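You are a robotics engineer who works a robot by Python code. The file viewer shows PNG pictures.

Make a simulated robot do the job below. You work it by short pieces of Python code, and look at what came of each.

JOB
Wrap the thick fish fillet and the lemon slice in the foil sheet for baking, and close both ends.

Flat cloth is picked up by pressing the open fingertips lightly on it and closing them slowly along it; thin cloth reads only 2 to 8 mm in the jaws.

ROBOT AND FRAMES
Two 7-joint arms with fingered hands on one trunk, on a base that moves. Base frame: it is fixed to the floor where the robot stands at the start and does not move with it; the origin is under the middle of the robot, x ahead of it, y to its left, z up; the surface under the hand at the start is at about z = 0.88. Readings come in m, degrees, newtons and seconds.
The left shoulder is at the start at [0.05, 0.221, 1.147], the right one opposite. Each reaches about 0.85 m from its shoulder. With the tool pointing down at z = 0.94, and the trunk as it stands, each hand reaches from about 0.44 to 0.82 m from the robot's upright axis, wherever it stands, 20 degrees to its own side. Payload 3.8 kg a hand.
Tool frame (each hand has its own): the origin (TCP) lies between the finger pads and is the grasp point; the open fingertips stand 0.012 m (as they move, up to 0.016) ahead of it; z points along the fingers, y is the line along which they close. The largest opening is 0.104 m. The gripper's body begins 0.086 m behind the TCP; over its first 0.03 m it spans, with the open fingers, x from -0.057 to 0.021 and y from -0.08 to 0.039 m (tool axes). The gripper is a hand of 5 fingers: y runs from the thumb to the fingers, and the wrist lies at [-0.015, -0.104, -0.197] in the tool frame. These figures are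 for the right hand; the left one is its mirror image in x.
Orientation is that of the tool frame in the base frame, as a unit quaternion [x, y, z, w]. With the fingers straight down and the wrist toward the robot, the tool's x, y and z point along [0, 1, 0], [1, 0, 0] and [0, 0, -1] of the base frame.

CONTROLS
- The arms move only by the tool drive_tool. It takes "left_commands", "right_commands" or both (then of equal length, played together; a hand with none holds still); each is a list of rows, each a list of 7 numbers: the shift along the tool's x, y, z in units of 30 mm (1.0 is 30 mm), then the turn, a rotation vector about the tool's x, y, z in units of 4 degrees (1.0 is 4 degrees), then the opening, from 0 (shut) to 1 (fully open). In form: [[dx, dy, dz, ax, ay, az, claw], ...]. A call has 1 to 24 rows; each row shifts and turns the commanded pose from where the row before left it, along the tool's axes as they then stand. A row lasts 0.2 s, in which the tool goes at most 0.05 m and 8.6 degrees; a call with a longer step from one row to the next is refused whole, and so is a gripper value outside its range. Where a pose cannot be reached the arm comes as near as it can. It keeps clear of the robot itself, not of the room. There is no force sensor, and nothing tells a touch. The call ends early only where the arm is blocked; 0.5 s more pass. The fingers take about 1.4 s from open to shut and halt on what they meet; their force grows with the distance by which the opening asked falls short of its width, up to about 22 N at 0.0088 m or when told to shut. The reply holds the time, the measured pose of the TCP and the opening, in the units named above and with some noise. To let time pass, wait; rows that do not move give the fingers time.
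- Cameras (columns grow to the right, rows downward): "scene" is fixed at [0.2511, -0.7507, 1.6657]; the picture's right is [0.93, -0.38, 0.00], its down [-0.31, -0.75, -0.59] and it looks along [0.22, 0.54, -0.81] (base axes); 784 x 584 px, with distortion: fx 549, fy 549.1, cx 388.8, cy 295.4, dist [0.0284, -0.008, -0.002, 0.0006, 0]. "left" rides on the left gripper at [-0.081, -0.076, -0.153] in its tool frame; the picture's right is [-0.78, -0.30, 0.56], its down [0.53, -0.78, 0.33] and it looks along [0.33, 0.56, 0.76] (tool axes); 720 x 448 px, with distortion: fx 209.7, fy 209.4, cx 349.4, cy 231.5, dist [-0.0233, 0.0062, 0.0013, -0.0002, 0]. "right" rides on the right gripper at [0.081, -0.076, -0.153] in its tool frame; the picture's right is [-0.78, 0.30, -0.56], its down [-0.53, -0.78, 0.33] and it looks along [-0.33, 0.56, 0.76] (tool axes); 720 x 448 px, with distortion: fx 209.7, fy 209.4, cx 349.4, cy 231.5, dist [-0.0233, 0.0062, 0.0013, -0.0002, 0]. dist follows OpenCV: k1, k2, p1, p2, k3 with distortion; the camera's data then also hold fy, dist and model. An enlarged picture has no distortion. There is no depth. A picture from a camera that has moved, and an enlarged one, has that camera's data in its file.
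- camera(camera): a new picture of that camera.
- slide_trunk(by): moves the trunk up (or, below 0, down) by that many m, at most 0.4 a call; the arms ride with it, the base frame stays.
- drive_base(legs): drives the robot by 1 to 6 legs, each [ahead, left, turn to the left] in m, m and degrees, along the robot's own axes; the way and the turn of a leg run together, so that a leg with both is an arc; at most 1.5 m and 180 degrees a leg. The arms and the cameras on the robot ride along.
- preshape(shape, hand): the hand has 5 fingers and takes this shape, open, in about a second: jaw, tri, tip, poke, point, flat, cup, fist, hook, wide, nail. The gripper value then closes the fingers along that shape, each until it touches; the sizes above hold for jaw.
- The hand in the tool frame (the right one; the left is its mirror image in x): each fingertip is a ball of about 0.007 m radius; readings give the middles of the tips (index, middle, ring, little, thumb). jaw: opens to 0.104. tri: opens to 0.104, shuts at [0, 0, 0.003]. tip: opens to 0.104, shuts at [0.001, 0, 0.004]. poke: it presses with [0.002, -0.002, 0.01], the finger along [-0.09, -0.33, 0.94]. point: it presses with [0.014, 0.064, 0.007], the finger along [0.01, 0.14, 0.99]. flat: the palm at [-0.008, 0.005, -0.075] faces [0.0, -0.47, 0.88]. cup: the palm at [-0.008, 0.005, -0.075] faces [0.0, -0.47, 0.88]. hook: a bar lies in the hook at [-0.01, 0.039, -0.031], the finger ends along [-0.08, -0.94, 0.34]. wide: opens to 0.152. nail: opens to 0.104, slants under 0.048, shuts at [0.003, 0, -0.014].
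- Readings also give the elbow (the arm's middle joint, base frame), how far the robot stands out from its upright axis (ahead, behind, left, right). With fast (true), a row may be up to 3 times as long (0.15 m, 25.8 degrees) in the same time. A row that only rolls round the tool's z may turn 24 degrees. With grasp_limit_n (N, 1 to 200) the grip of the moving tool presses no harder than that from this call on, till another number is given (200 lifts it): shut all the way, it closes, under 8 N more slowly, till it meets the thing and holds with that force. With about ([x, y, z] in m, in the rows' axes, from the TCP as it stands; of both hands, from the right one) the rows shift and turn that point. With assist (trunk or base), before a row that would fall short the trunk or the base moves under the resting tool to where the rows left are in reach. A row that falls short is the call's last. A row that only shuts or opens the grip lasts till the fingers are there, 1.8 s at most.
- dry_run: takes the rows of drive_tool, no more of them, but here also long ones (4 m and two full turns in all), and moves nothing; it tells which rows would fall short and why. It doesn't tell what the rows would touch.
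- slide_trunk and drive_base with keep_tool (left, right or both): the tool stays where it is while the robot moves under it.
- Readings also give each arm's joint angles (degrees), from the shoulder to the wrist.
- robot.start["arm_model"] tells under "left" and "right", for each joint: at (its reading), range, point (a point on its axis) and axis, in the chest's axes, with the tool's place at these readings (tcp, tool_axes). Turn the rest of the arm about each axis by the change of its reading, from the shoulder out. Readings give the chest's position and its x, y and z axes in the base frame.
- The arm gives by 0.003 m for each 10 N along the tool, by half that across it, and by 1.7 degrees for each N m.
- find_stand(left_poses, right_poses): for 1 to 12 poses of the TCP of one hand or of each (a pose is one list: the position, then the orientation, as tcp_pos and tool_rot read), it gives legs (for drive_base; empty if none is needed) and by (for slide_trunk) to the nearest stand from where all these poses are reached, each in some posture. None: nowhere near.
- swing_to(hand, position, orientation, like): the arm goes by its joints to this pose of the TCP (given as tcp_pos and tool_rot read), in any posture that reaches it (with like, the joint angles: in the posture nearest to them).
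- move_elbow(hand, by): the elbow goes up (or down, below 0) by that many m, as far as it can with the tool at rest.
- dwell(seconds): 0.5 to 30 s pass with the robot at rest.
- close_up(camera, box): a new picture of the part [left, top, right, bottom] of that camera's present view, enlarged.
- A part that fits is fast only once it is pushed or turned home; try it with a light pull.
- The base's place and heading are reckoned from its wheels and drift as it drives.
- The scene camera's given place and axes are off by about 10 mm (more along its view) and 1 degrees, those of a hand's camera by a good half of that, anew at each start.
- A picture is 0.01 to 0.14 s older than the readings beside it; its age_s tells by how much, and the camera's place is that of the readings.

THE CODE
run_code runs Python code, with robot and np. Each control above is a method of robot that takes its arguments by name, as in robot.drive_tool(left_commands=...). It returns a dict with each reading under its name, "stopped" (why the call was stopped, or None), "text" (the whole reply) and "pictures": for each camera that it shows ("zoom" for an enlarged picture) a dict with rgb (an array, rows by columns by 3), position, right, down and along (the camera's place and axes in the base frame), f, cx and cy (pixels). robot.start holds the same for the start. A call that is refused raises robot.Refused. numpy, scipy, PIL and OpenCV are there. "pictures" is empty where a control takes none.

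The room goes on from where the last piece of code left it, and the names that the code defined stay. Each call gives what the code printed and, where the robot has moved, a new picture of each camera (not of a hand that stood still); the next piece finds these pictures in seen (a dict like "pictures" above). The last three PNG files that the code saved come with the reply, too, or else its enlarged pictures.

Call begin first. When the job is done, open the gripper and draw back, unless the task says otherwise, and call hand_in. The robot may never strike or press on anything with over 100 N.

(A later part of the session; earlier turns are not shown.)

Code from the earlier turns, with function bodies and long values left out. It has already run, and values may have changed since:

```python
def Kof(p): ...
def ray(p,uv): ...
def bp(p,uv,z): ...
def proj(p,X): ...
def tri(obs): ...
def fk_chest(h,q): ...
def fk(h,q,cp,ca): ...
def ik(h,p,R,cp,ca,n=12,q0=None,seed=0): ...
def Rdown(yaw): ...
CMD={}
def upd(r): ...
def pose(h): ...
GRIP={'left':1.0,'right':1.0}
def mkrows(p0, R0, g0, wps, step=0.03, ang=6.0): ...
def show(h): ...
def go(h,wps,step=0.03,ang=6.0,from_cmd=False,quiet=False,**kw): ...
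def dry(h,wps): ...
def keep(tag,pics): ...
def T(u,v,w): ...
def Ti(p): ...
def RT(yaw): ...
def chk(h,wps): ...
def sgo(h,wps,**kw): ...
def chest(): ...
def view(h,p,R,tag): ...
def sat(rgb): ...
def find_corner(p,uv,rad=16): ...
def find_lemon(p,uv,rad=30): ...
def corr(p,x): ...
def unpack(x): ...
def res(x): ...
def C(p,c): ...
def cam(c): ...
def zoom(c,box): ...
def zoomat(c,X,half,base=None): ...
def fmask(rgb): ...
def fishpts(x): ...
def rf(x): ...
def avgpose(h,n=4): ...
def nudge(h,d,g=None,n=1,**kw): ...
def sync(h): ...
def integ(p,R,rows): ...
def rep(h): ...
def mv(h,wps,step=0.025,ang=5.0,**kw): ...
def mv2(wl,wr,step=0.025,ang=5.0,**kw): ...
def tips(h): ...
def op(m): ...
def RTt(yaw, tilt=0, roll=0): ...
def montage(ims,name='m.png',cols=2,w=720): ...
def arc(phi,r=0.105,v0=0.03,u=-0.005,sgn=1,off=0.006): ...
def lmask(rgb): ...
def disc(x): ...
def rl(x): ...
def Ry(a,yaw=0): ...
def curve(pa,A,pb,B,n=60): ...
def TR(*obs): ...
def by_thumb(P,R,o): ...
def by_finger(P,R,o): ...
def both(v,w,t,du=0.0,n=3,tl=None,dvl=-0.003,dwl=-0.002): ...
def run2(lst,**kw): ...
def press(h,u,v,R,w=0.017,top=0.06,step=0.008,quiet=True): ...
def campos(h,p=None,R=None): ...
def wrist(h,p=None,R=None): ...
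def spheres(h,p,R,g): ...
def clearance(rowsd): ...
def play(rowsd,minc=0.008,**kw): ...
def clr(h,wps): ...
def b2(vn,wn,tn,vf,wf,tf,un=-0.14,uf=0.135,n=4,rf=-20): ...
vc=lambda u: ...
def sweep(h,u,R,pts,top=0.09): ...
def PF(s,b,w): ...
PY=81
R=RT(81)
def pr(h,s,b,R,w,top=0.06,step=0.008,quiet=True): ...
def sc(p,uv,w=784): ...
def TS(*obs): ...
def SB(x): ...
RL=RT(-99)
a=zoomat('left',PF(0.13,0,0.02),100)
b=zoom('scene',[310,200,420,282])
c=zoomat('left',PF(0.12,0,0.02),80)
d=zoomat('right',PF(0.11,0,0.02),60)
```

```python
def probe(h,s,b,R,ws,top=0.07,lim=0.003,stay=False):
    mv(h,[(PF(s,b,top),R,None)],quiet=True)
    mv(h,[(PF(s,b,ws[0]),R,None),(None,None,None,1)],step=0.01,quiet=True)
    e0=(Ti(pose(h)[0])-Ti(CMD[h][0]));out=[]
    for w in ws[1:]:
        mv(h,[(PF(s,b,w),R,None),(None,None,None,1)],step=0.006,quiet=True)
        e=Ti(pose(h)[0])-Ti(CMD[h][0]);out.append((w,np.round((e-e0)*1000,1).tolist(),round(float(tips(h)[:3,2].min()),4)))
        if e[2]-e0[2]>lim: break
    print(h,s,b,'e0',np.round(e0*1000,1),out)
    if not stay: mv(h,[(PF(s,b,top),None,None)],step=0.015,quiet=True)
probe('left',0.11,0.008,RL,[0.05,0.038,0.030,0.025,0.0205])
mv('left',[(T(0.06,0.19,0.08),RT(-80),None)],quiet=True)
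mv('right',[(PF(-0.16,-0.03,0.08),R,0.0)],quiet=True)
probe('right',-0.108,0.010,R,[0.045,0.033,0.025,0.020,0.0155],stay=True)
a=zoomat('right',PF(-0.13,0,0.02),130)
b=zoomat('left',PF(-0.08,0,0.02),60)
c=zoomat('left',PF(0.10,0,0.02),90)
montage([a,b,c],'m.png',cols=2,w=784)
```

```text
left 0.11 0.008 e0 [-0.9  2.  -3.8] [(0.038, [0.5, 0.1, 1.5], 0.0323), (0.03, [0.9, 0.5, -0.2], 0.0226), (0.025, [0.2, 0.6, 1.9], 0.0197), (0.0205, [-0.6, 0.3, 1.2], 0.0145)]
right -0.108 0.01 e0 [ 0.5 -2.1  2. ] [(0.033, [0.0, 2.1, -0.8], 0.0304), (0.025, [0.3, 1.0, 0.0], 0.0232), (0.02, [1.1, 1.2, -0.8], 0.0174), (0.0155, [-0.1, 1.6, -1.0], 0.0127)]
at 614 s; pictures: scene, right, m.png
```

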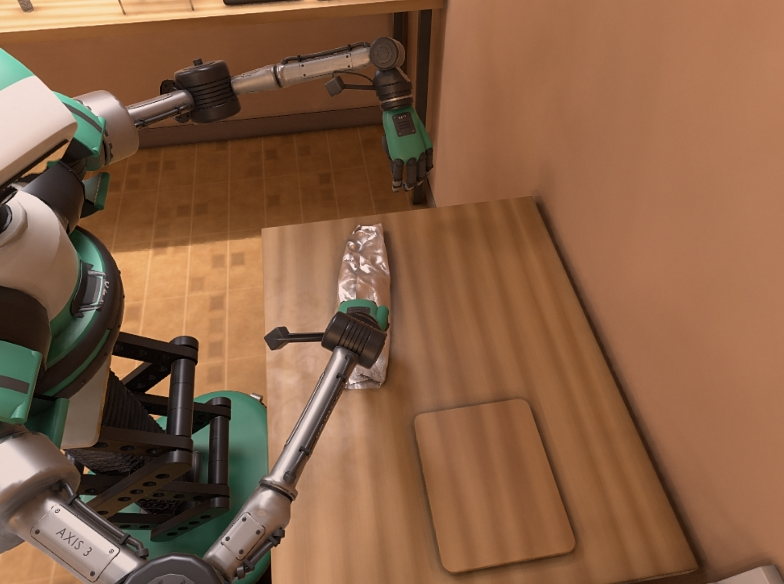

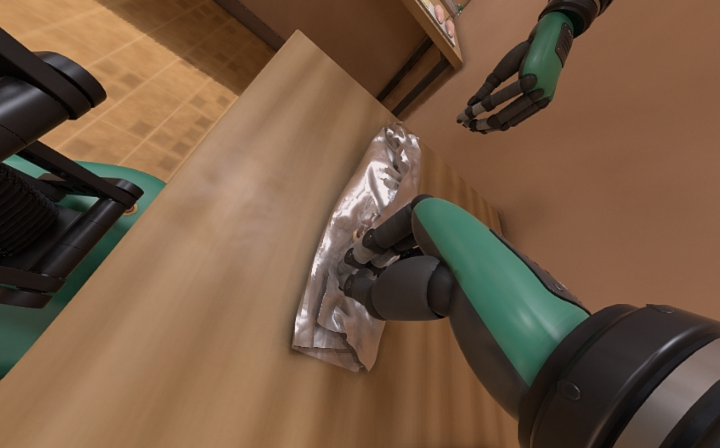

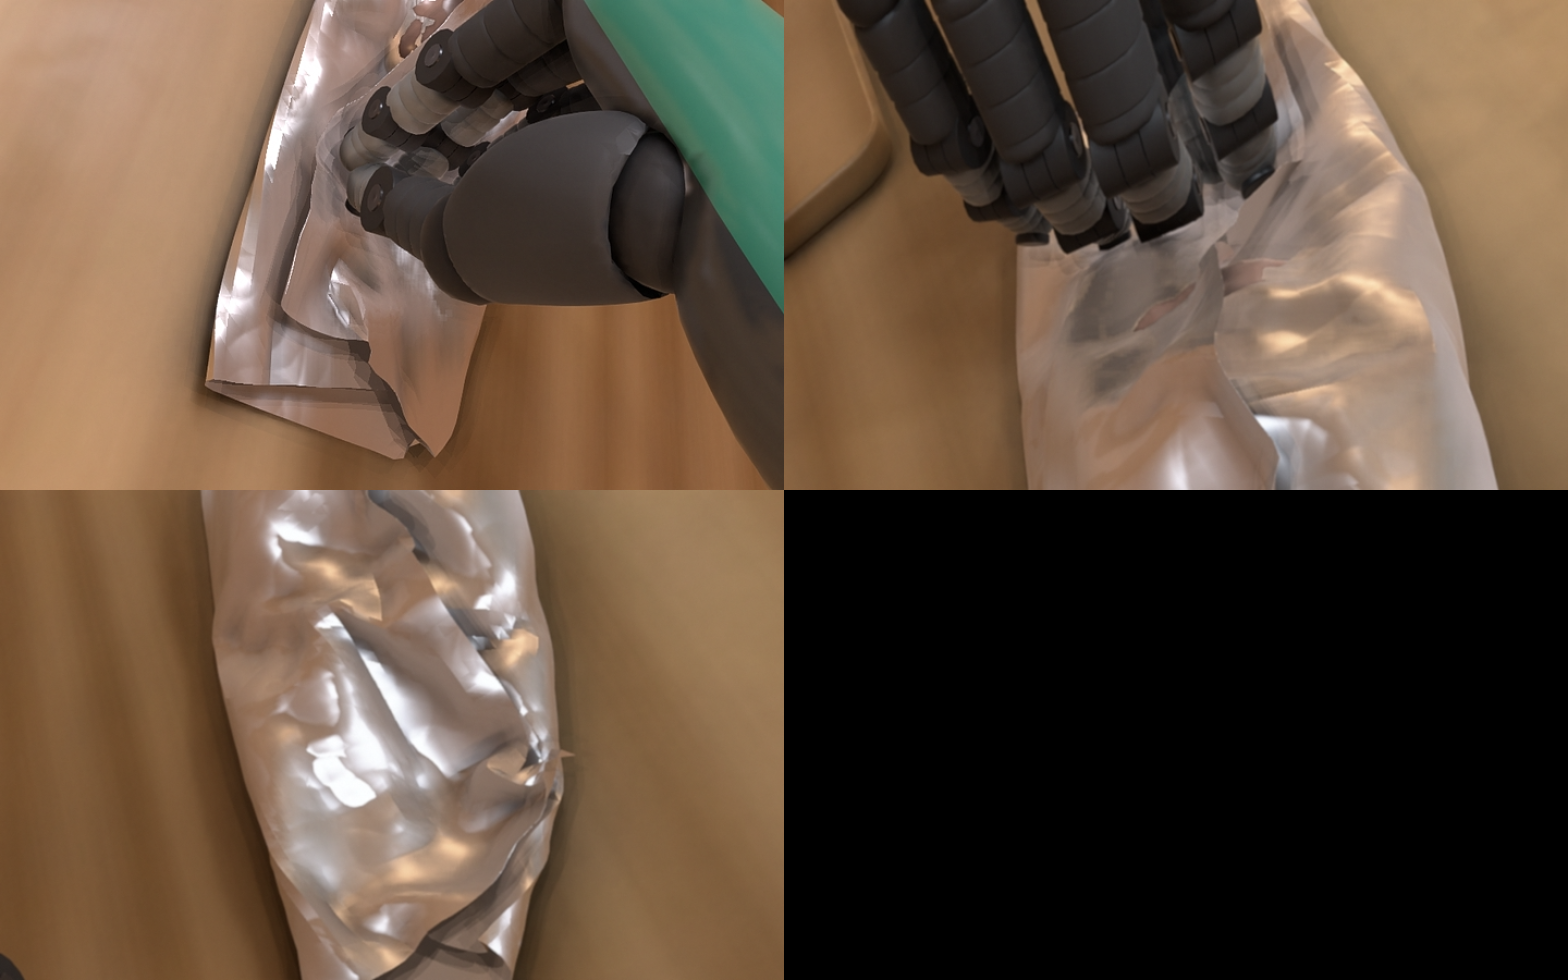

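```python
mv('right',[(PF(-0.108,0.01,0.07),R,0.0)],step=0.012,quiet=True)
def dry(h,wps):
    rows,_=mkrows(*CMD[h],GRIP[h],wps,0.05,10)
    r=robot.dry_run(**{h+'_commands':rows[:24]});return len(rows),r['text'][:300]
for t in (-25,-35,-45):
    Rr=RTt(81,t)
    print(t,dry('right',[by_thumb(PF(-0.20,-0.025,0.05),Rr,0.06),by_thumb(PF(-0.19,-0.025,0.008),Rr,0.06),by_thumb(PF(-0.15,-0.0,0.008),Rr,0.06)]))
for t in (15,30,45):
    Rr=RTt(81,t)
    print(t,dry('right',[(PF(-0.09,0.0,0.04),Rr,0.0)]))
```

```text
-25 (5, 'every row is in reach\nright fingertips at the last pose, as now bent (base frame): [[0.389, -0.308, 0.907], [0.404, -0.316, 0.906], [0.418, -0.323, 0.91], [0.431, -0.331, 0.922], [0.391, -0.318, 0.904]]')
-35 (6, 'every row is in reach\nright fingertips at the last pose, as now bent (base frame): [[0.387, -0.311, 0.913], [0.402, -0.319, 0.912], [0.417, -0.327, 0.916], [0.429, -0.337, 0.927], [0.39, -0.321, 0.908]]')
-45 (7, 'every row is in reach\nright fingertips at the last pose, as now bent (base frame): [[0.386, -0.316, 0.918], [0.401, -0.323, 0.917], [0.415, -0.331, 0.921], [0.426, -0.343, 0.931], [0.389, -0.324, 0.913]]')
15 (2, 'every row is in reach\nright fingertips at the last pose, as now bent (base frame): [[0.398, -0.285, 0.917], [0.413, -0.293, 0.918], [0.429, -0.298, 0.921], [0.445, -0.298, 0.932], [0.401, -0.295, 0.921]]')
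30 (3, 'every row is in reach\nright fingertips at the last pose, as now bent (base frame): [[0.398, -0.286, 0.917], [0.413, -0.294, 0.918], [0.429, -0.298, 0.921], [0.446, -0.296, 0.93], [0.401, -0.295, 0.922]]')
45 (5, 'every row is in reach\nright fingertips at the last pose, as now bent (base frame): [[0.397, -0.288, 0.917], [0.413, -0.295, 0.918], [0.429, -0.298, 0.92], [0.447, -0.294, 0.927], [0.401, -0.295, 0.924]]')
at 616 s; pictures: scene, right
```

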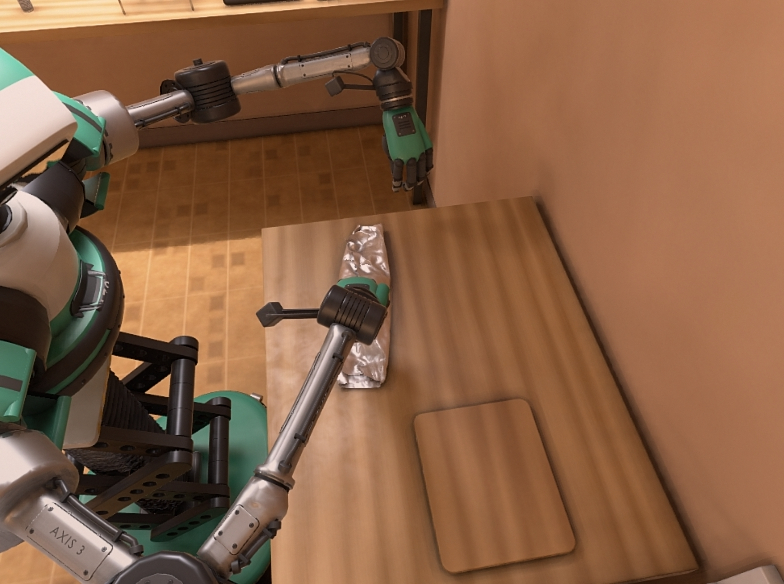

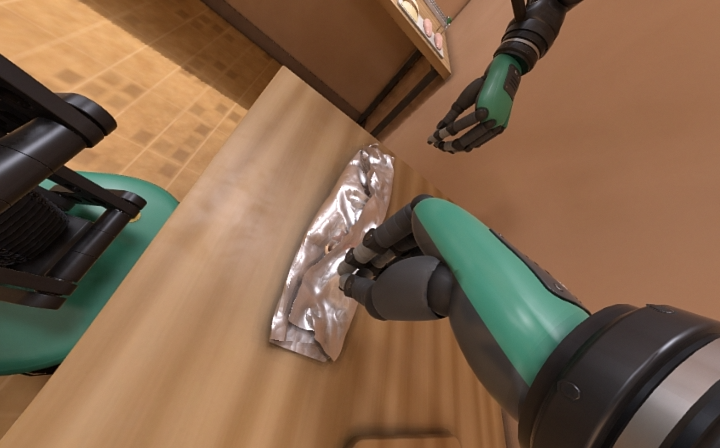

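```python
Rr=RTt(81,-35)
mv('right',[(PF(-0.16,-0.02,0.08),R,op(0.06)),by_thumb(PF(-0.20,-0.024,0.04),Rr,0.06)],quiet=True)
mv('left',[(PF(0.11,0.008,0.07),RL,0.0)],quiet=True)
mv('left',[(PF(0.11,0.008,0.0175),RL,0.0),(None,None,None,1)],step=0.008)
mv('right',[by_thumb(PF(-0.195,-0.024,0.012),Rr,0.06),(None,None,None,1)],step=0.008)
print(np.array([SB(t) for t in tips('right')]))
a=zoomat('right',PF(-0.15,0,0.02),110)
b=zoom('scene',[300,330,420,420])
montage([a,b],'m.png',cols=2,w=784)
```

```text
left tcp [-0.032   0.107   0.0152] err mm [-1.3  2.1 -2.3] deg 0.2 open 0.0 q [67, 50, -55, 90, 104, -84, -65] t 622.2
right tcp [-0.0415 -0.1731  0.0377] err mm [0.8 0.  2. ] deg 0.2 open 0.0607 q [62, 62, -65, 100, 143, -46, -81] t 623.4
[[-0.1349 -0.0185  0.0557]
 [-0.1347 -0.0359  0.0562]
 [-0.1355 -0.052   0.0597]
 [-0.1417 -0.0672  0.0707]
 [-0.1955 -0.0253  0.0135]]
at 623 s; pictures: scene, right, left, m.png
```

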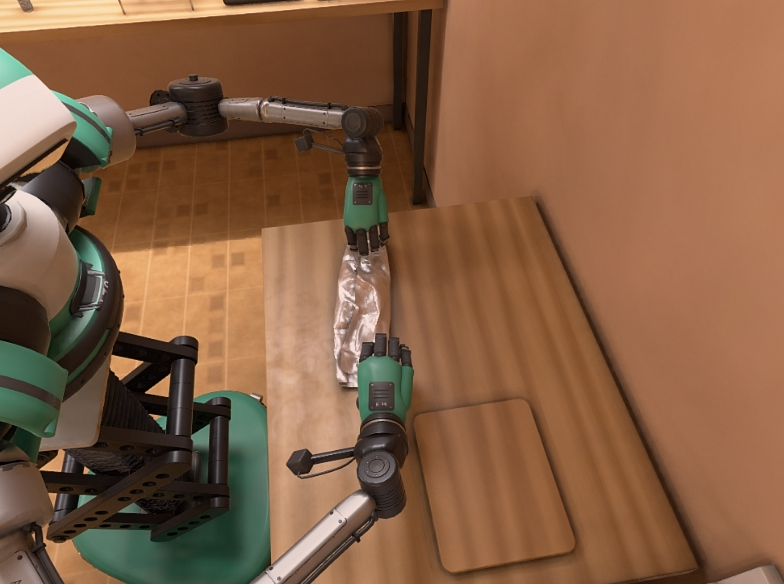

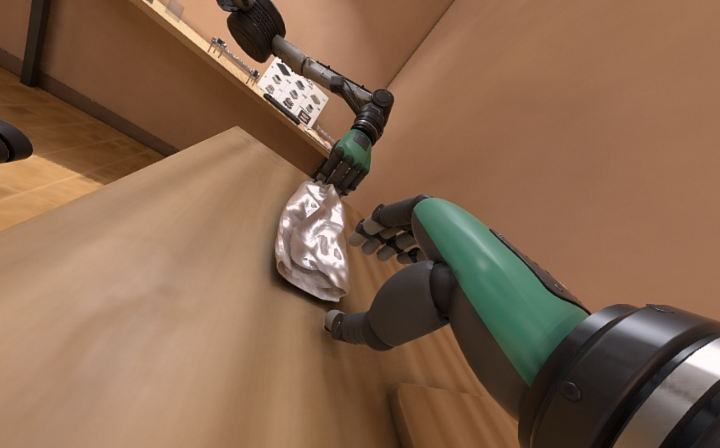

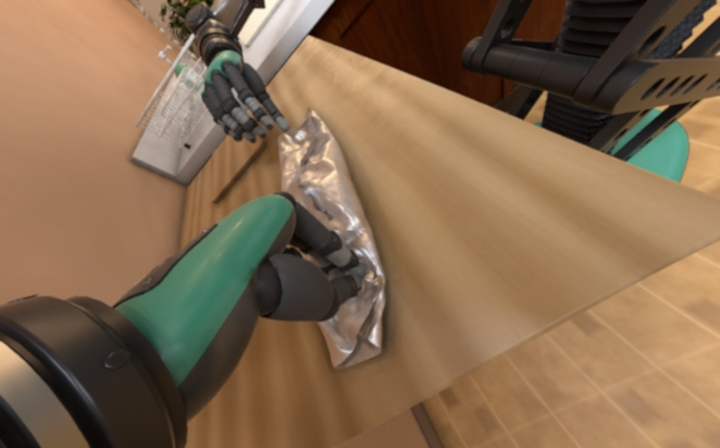

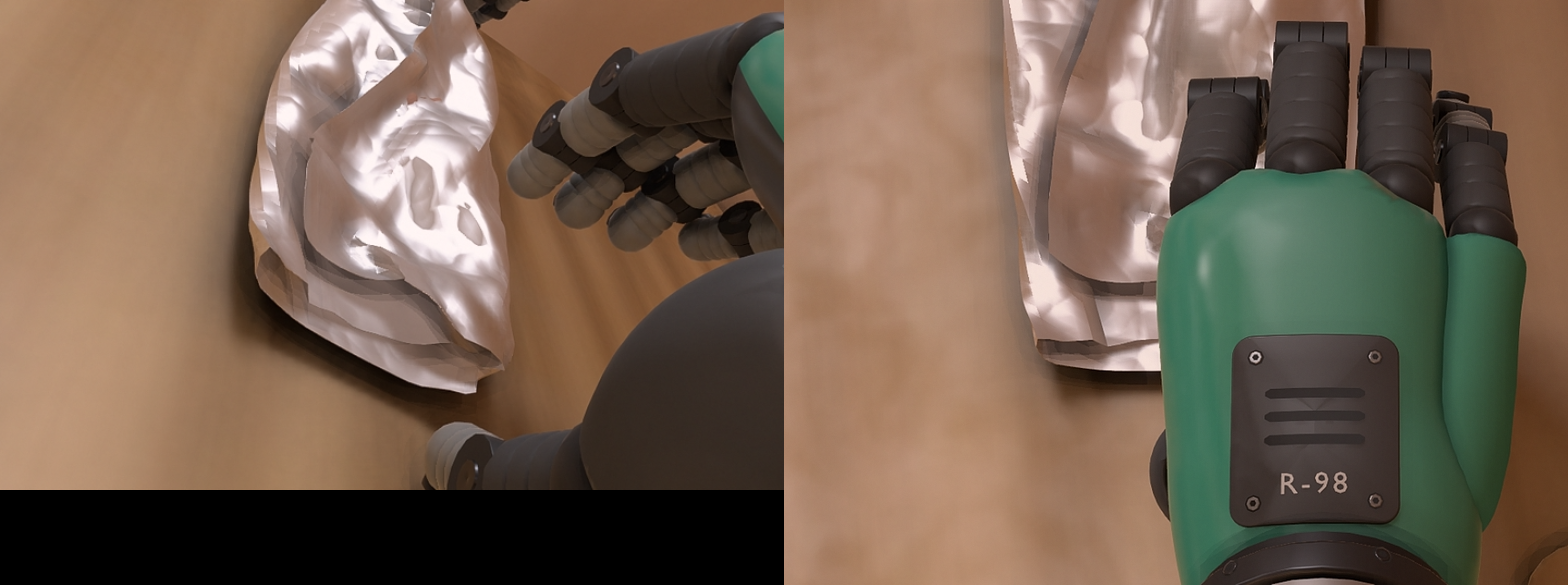

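```python
mv('right',[by_thumb(PF(-0.193,-0.022,0.0075),Rr,0.06),(None,None,None,1)],step=0.004)
print(SB(tips('right')[4]))
a=zoomat('right',PF(-0.16,-0.01,0.02),90)
mv('right',[by_thumb(PF(-0.175,-0.022,0.0075),Rr,0.06),(None,None,None,1)],step=0.005)
print(SB(tips('right')[4]))
b=zoomat('right',PF(-0.16,-0.01,0.02),90)
c=zoomat('left',PF(-0.15,-0.01,0.02),60)
montage([a,b,c],'m.png',cols=2,w=784)
```

```text
right tcp [-0.0427 -0.1725  0.0326] err mm [ 1.3 -1.6  1.4] deg 0.3 open 0.0608 q [61, 62, -66, 100, 143, -46, -81] t 624.1
[-0.1954 -0.024   0.008 ]
right tcp [-0.0399 -0.1535  0.033 ] err mm [ 1.3 -0.4  1.8] deg 0.2 open 0.0599 q [62, 60, -66, 100, 141, -44, -78] t 625.2
[-0.1754 -0.0234  0.0092]
at 625 s; pictures: scene, right, m.png
```

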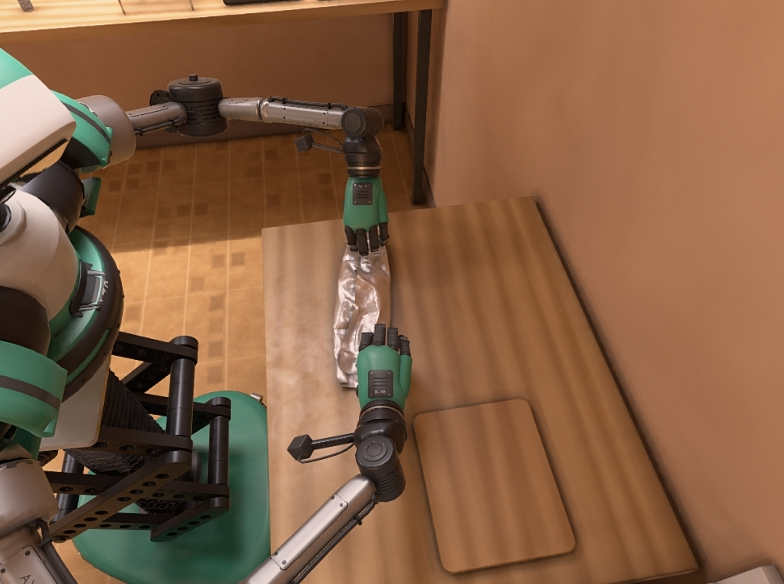

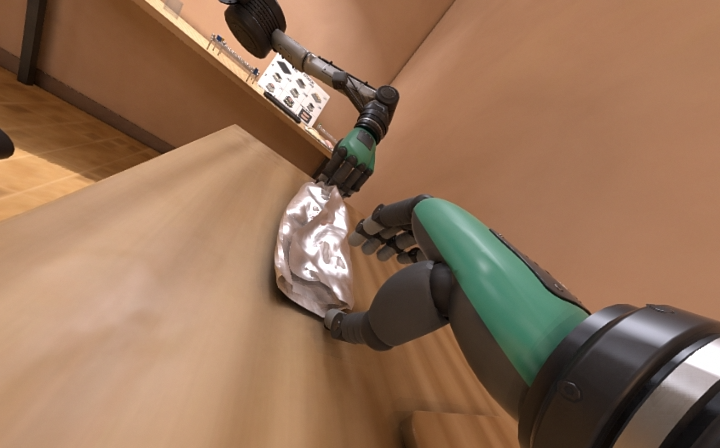

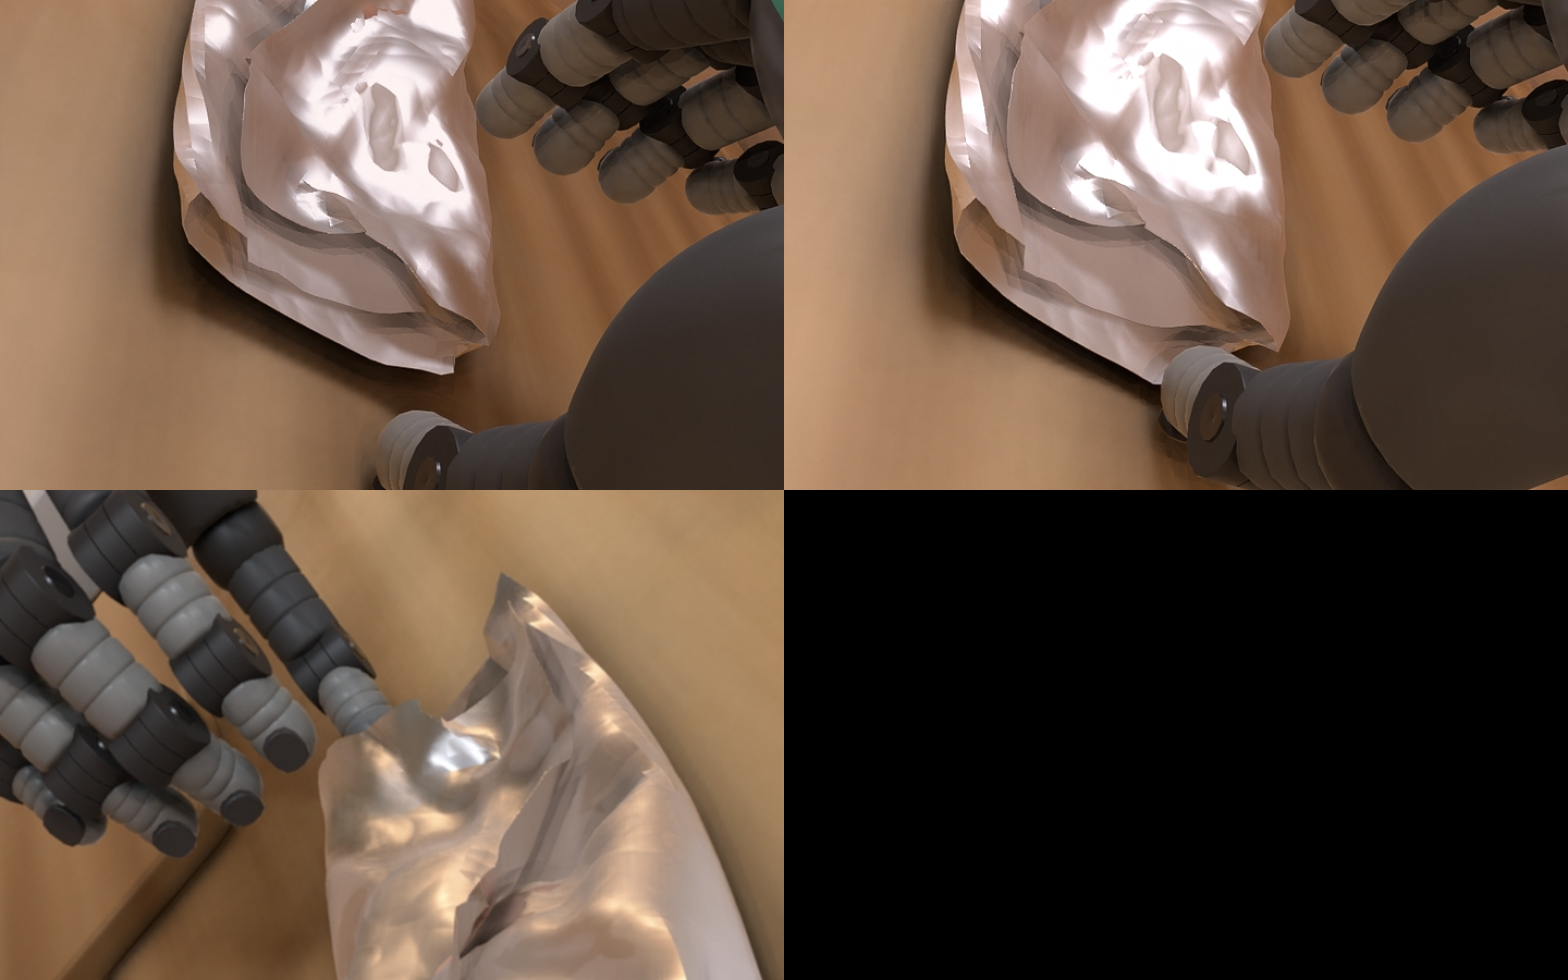

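```python
mv('right',[by_thumb(PF(-0.169,-0.022,0.007),Rr,0.06),(None,None,None,1)],step=0.003,quiet=True)
a=zoomat('right',PF(-0.16,-0.01,0.02),90)
mv('right',[by_thumb(PF(-0.164,-0.020,0.018),Rr,0.06),(None,None,None,1)],step=0.004)
print(SB(tips('right')[4]))
b=zoomat('right',PF(-0.16,-0.01,0.02),90)
c=zoomat('left',PF(-0.15,-0.01,0.02),60)
montage([a,b,c],'m.png',cols=2,w=784)
```

```text
right tcp [-0.0416 -0.1432  0.044 ] err mm [-0.1 -1.3  2.3] deg 0.3 open 0.0614 q [63, 59, -66, 102, 139, -43, -76] t 627.3
[-0.167  -0.0201  0.0189]
at 628 s; pictures: scene, right, m.png
```

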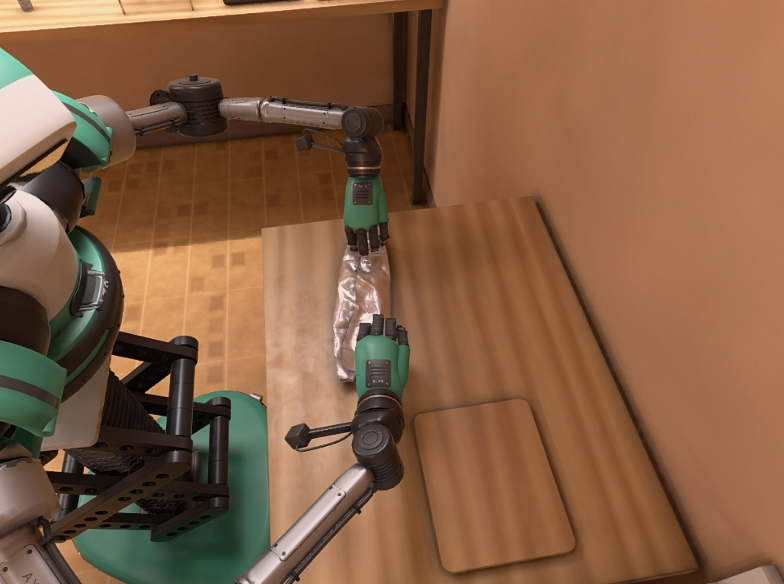

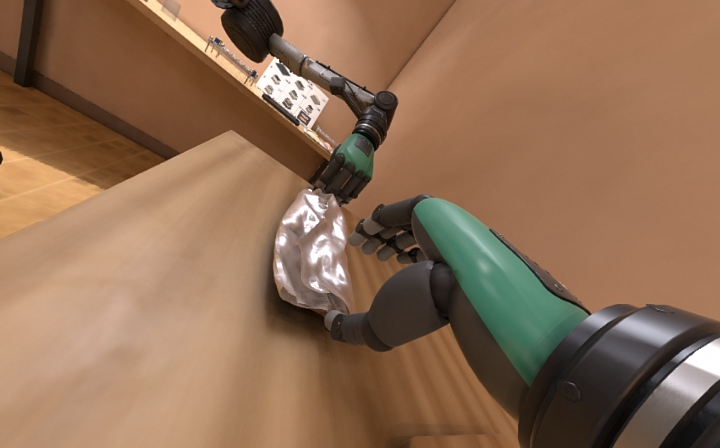

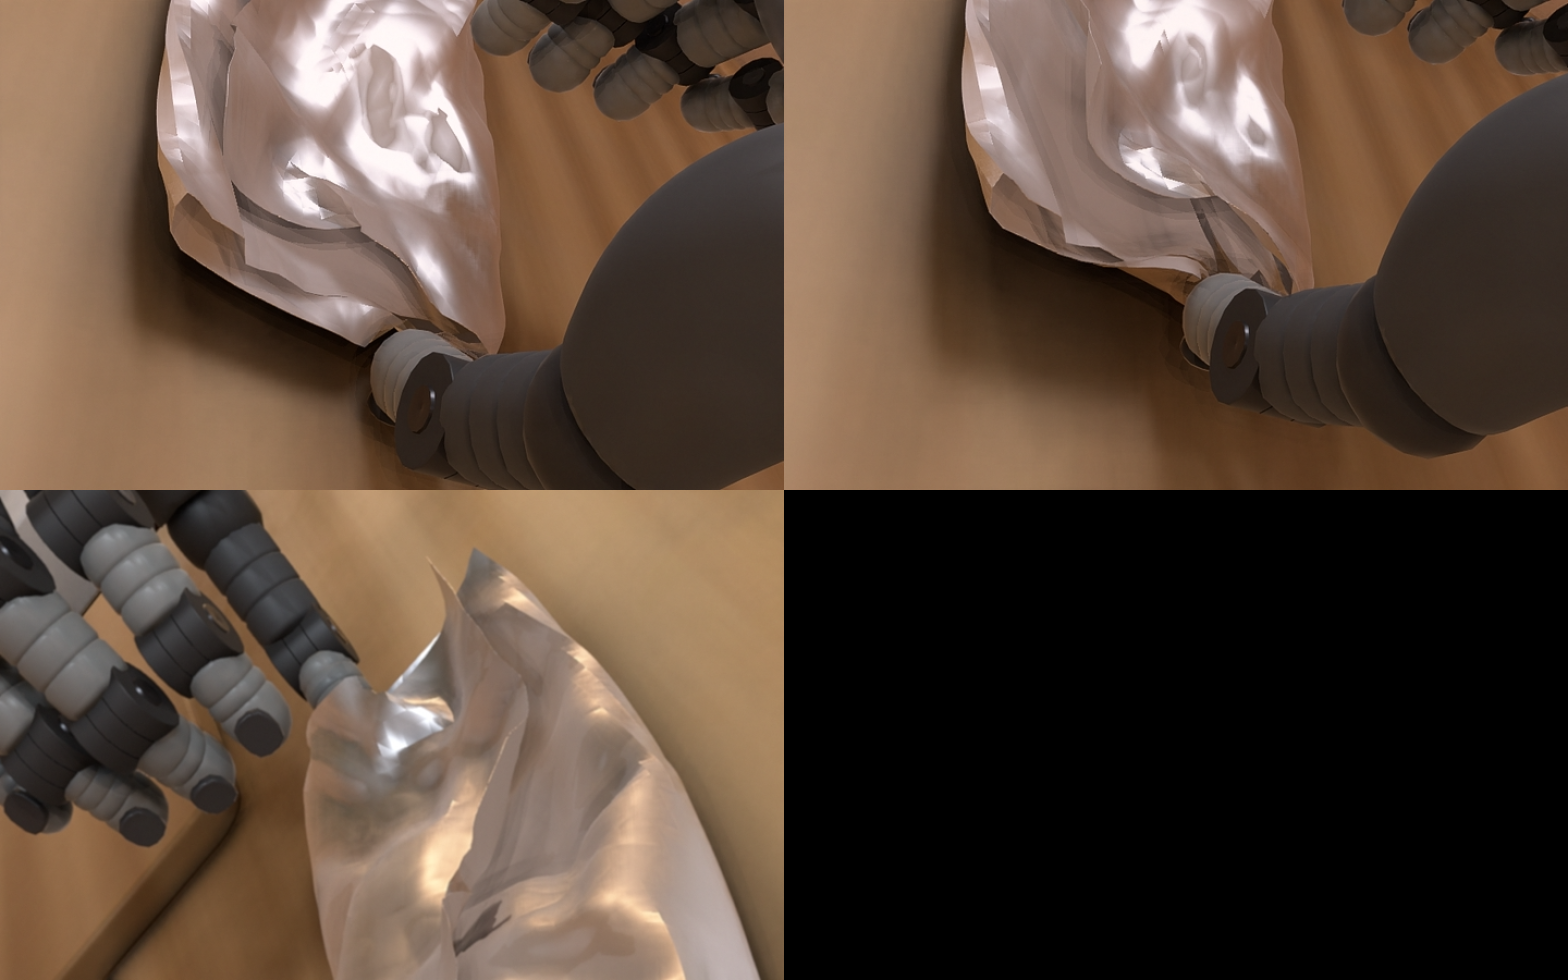

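```python
mv('right',[by_thumb(PF(-0.163,-0.012,0.009),Rr,0.06),by_thumb(PF(-0.163,0.006,0.008),Rr,0.06),(None,None,None,1)],step=0.004)
print(SB(tips('right')[4]))
b=zoomat('right',PF(-0.15,0.0,0.02),110)
c=zoomat('left',PF(-0.14,-0.0,0.02),60)
montage([b,c],'m.png',cols=2,w=784)
```

```text
right tcp [-0.0662 -0.1358  0.0336] err mm [0.7 1.1 1.9] deg 0.3 open 0.0598 q [62, 62, -68, 107, 140, -39, -77] t 629.9
[-0.1615  0.0055  0.0101]
at 630 s; pictures: scene, right, m.png
```

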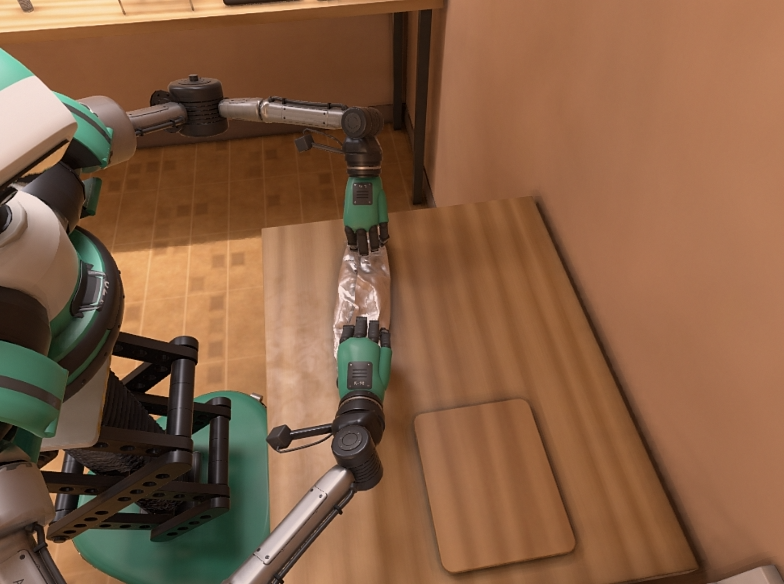

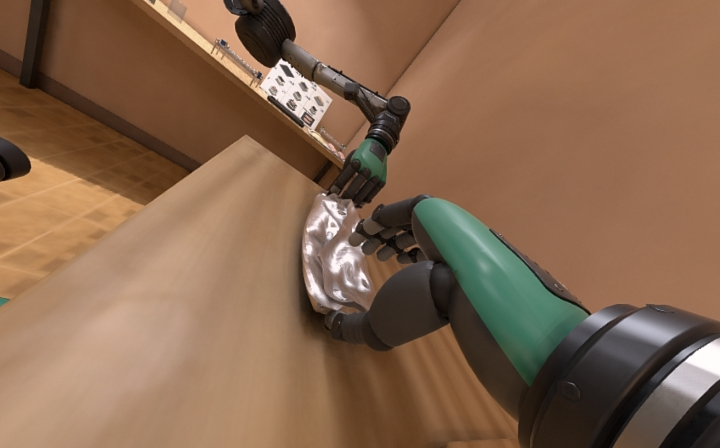

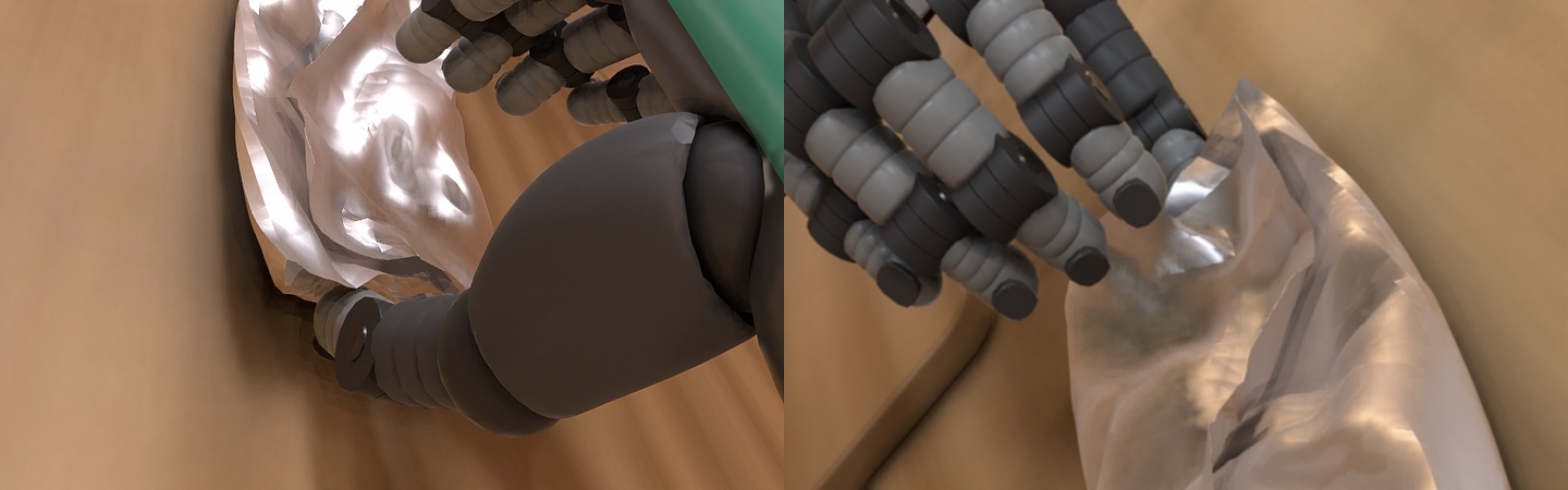

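```python
def tf(h,th,fi,b,yaw=None):
    # thumb (s,w) and finger (s,w) centres -> waypoint
    sg=1 if h=='right' else -1
    d=np.array(fi)-np.array(th);o=np.linalg.norm(d)-0.014
    t=-np.degrees(np.arctan2(d[1],sg*d[0]))
    yaw=(PY if h=='right' else PY-180) if yaw is None else yaw
    Rr=RTt(yaw,t)
    return by_thumb(PF(th[0],b,th[1]),Rr,o)
mv('right',[tf('right',(-0.161,0.013),(-0.102,0.030),0.008)],step=0.006,ang=4,quiet=True)
a=zoomat('right',PF(-0.14,0.0,0.02),110)
mv('right',[tf('right',(-0.158,0.019),(-0.104,0.0115),0.009),(None,None,None,1)],step=0.005,ang=4)
print(np.array([SB(t) for t in tips('right')]))
b=zoomat('right',PF(-0.14,0.0,0.02),110)
c=zoomat('left',PF(-0.12,-0.0,0.02),60)
montage([a,b,c],'m.png',cols=2,w=784)
```

```text
right tcp [-0.0694 -0.1318  0.0208] err mm [-0.1  0.8  2.6] deg 0.2 open 0.0353 q [94, 46, -90, 107, 97, -60, -24] t 633.1
[[-0.1087  0.0163  0.0139]
 [-0.1052 -0.0018  0.014 ]
 [-0.1112 -0.0174  0.0184]
 [-0.1079 -0.0336  0.0302]
 [-0.154   0.0093  0.0216]]
at 633 s; pictures: scene, right, m.png
```

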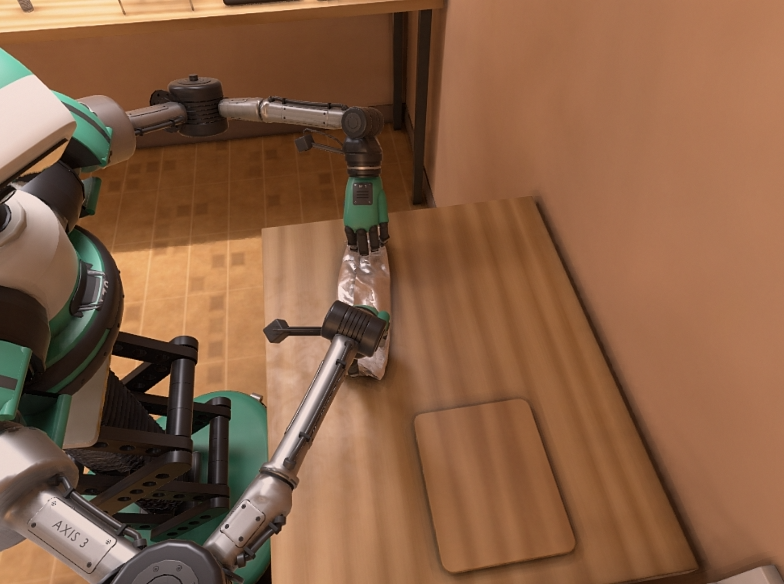

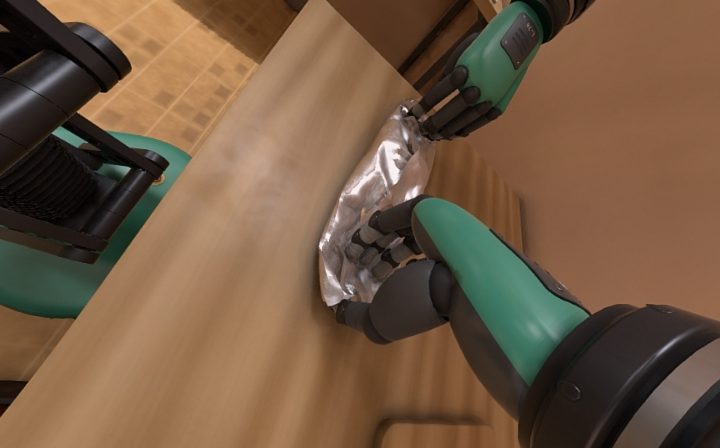

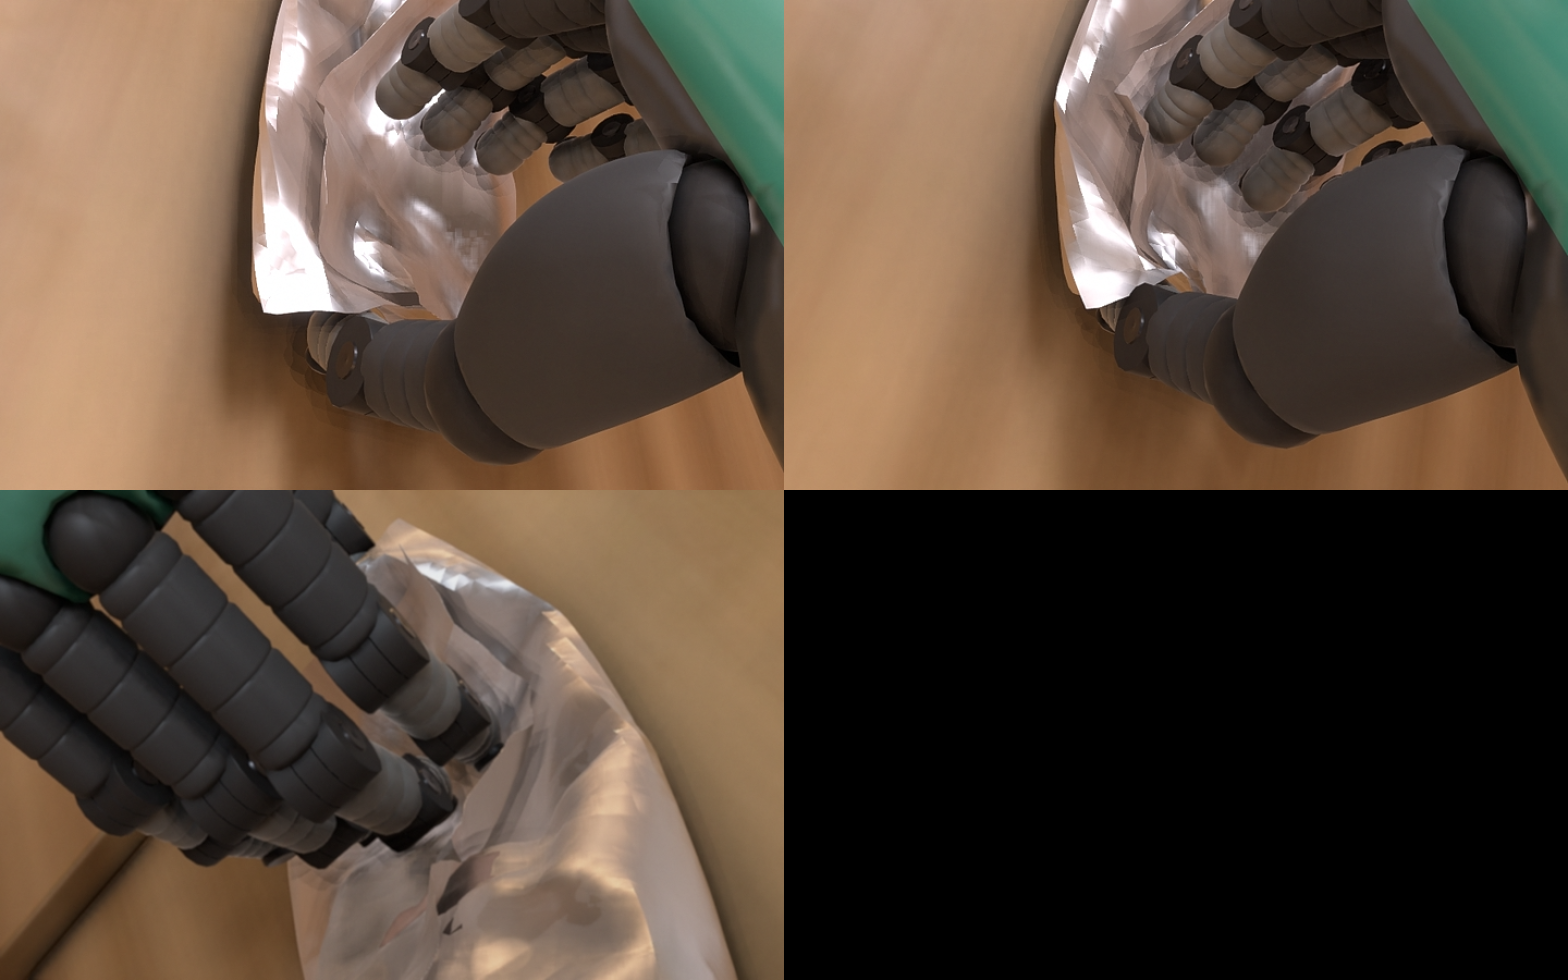

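```python
mv('right',[tf('right',(-0.142,0.029),(-0.103,0.0115),0.009),(None,None,None,1)],step=0.004,ang=3)
print(np.array([SB(t) for t in tips('right')]))
a=zoomat('right',PF(-0.13,0.0,0.02),110)
mv('right',[tf('right',(-0.126,0.022),(-0.103,0.0115),0.009)+(5,),(None,None,None,2)],step=0.004,ang=3)
print(np.array([SB(t) for t in tips('right')]))
b=zoomat('right',PF(-0.13,0.0,0.02),110)
c=zoomat('left',PF(-0.11,-0.0,0.03),60)
d=zoom('scene',[300,310,420,400])
montage([a,b,c,d],'m.png',cols=2,w=784)
```

```text
right tcp [-0.0672 -0.1247  0.0261] err mm [ 0.6 -1.3  3.1] deg 0.2 open 0.0281 q [99, 34, -94, 100, 94, -74, -16] t 635.0
[[-0.1055  0.014   0.0139]
 [-0.1054 -0.0032  0.0149]
 [-0.1075 -0.0188  0.0196]
 [-0.0996 -0.0345  0.0293]
 [-0.1387  0.0083  0.0314]]
right tcp [-0.0669 -0.1145  0.02  ] err mm [-0.3  0.9  0.5] deg 0.2 open 0.0135 q [99, 32, -94, 98, 93, -74, -15] t 636.9
[[-0.101   0.015   0.0114]
 [-0.1003 -0.0017  0.0119]
 [-0.102  -0.0178  0.016 ]
 [-0.0961 -0.0324  0.0254]
 [-0.1211  0.0105  0.0221]]
at 637 s; pictures: scene, right, m.png
```

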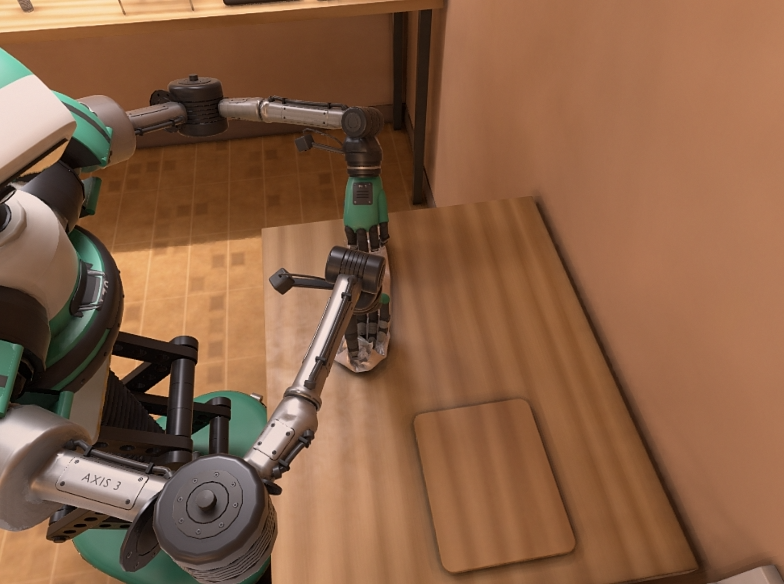

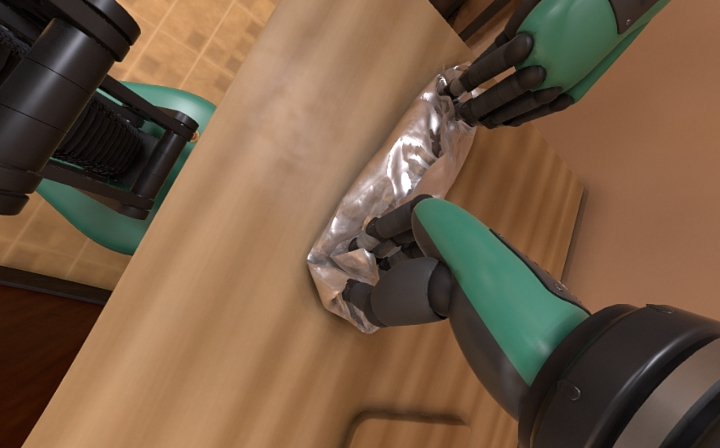

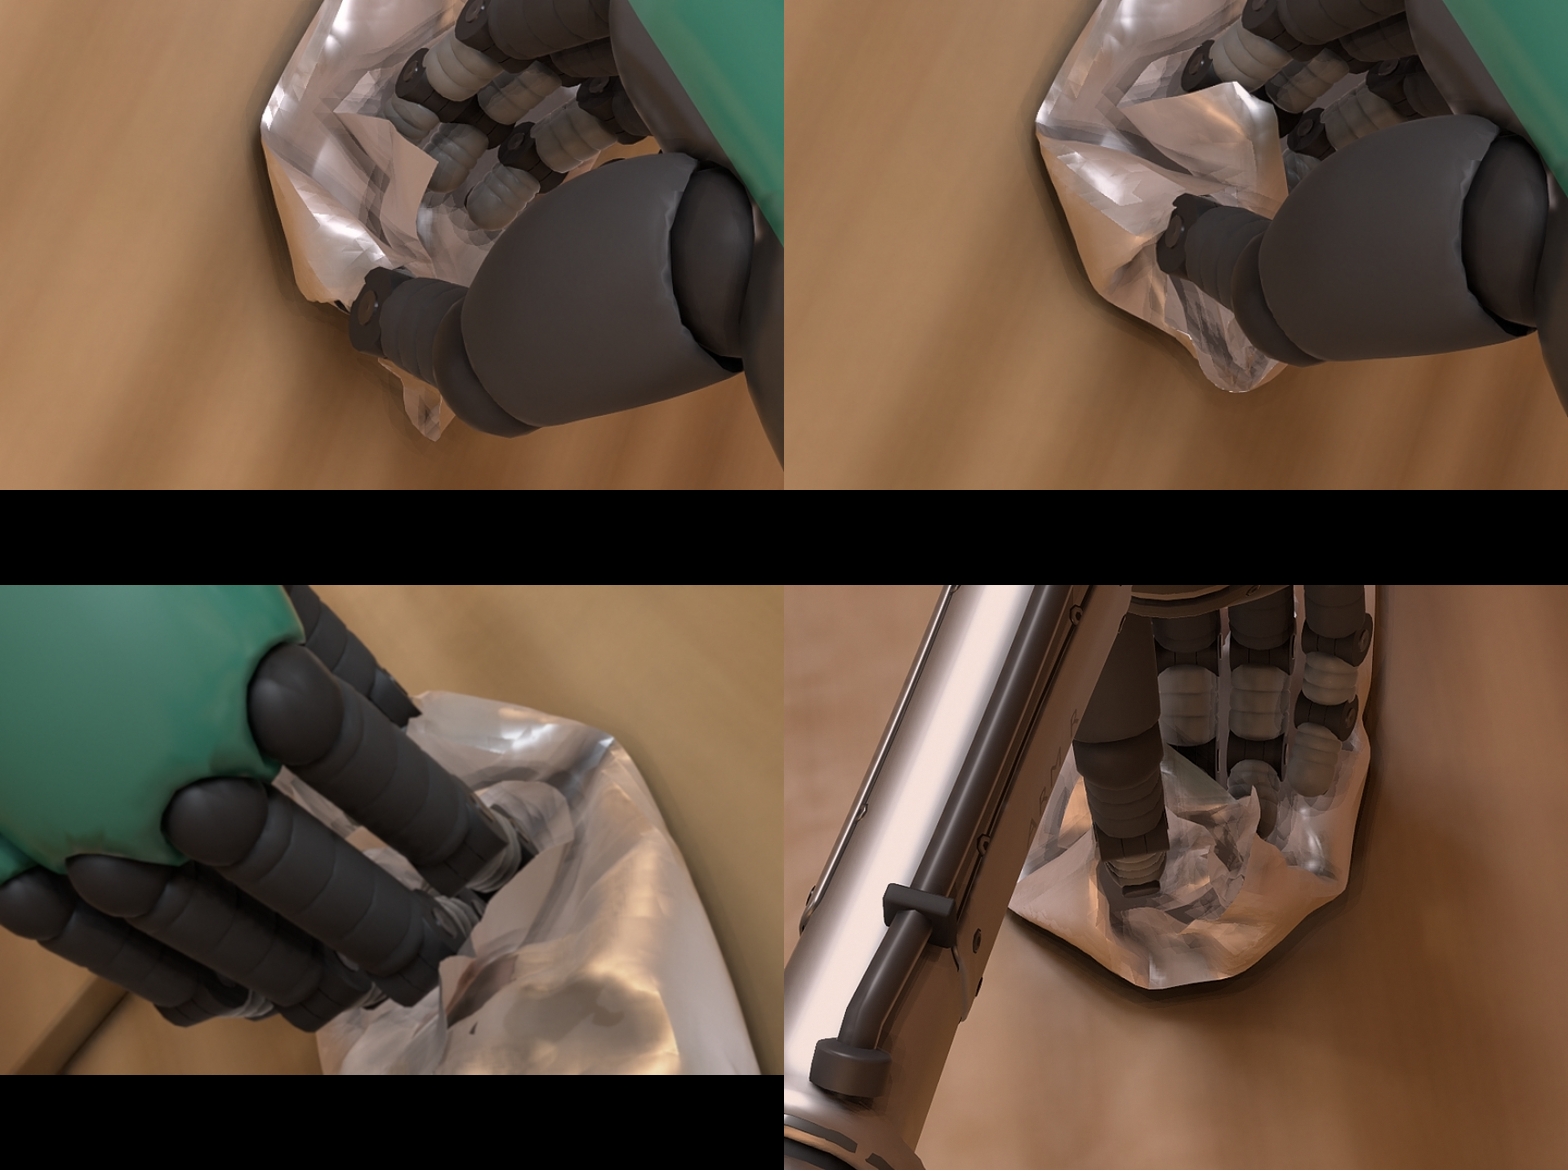

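```python
p,Rc=CMD['right']
mv('right',[(p+np.array([0,0,0.006]),None,op(0.02)),(p+np.array([0,0,0.06]),None,op(0.024))],step=0.008,quiet=True)
mv('right',[(PF(-0.13,0.0,0.09),R,None),(T(0.05,-0.16,0.075),RT(75),op(0.03))],quiet=True)
a=zoomat('right',PF(-0.11,0,0.01),80)
b=zoom('scene',[310,315,415,393])
c=zoomat('left',PF(-0.10,-0.0,0.03),60)
montage([a,b,c],'m.png',cols=2,w=784)
```

```text
at 642 s; pictures: scene, right, m.png
```

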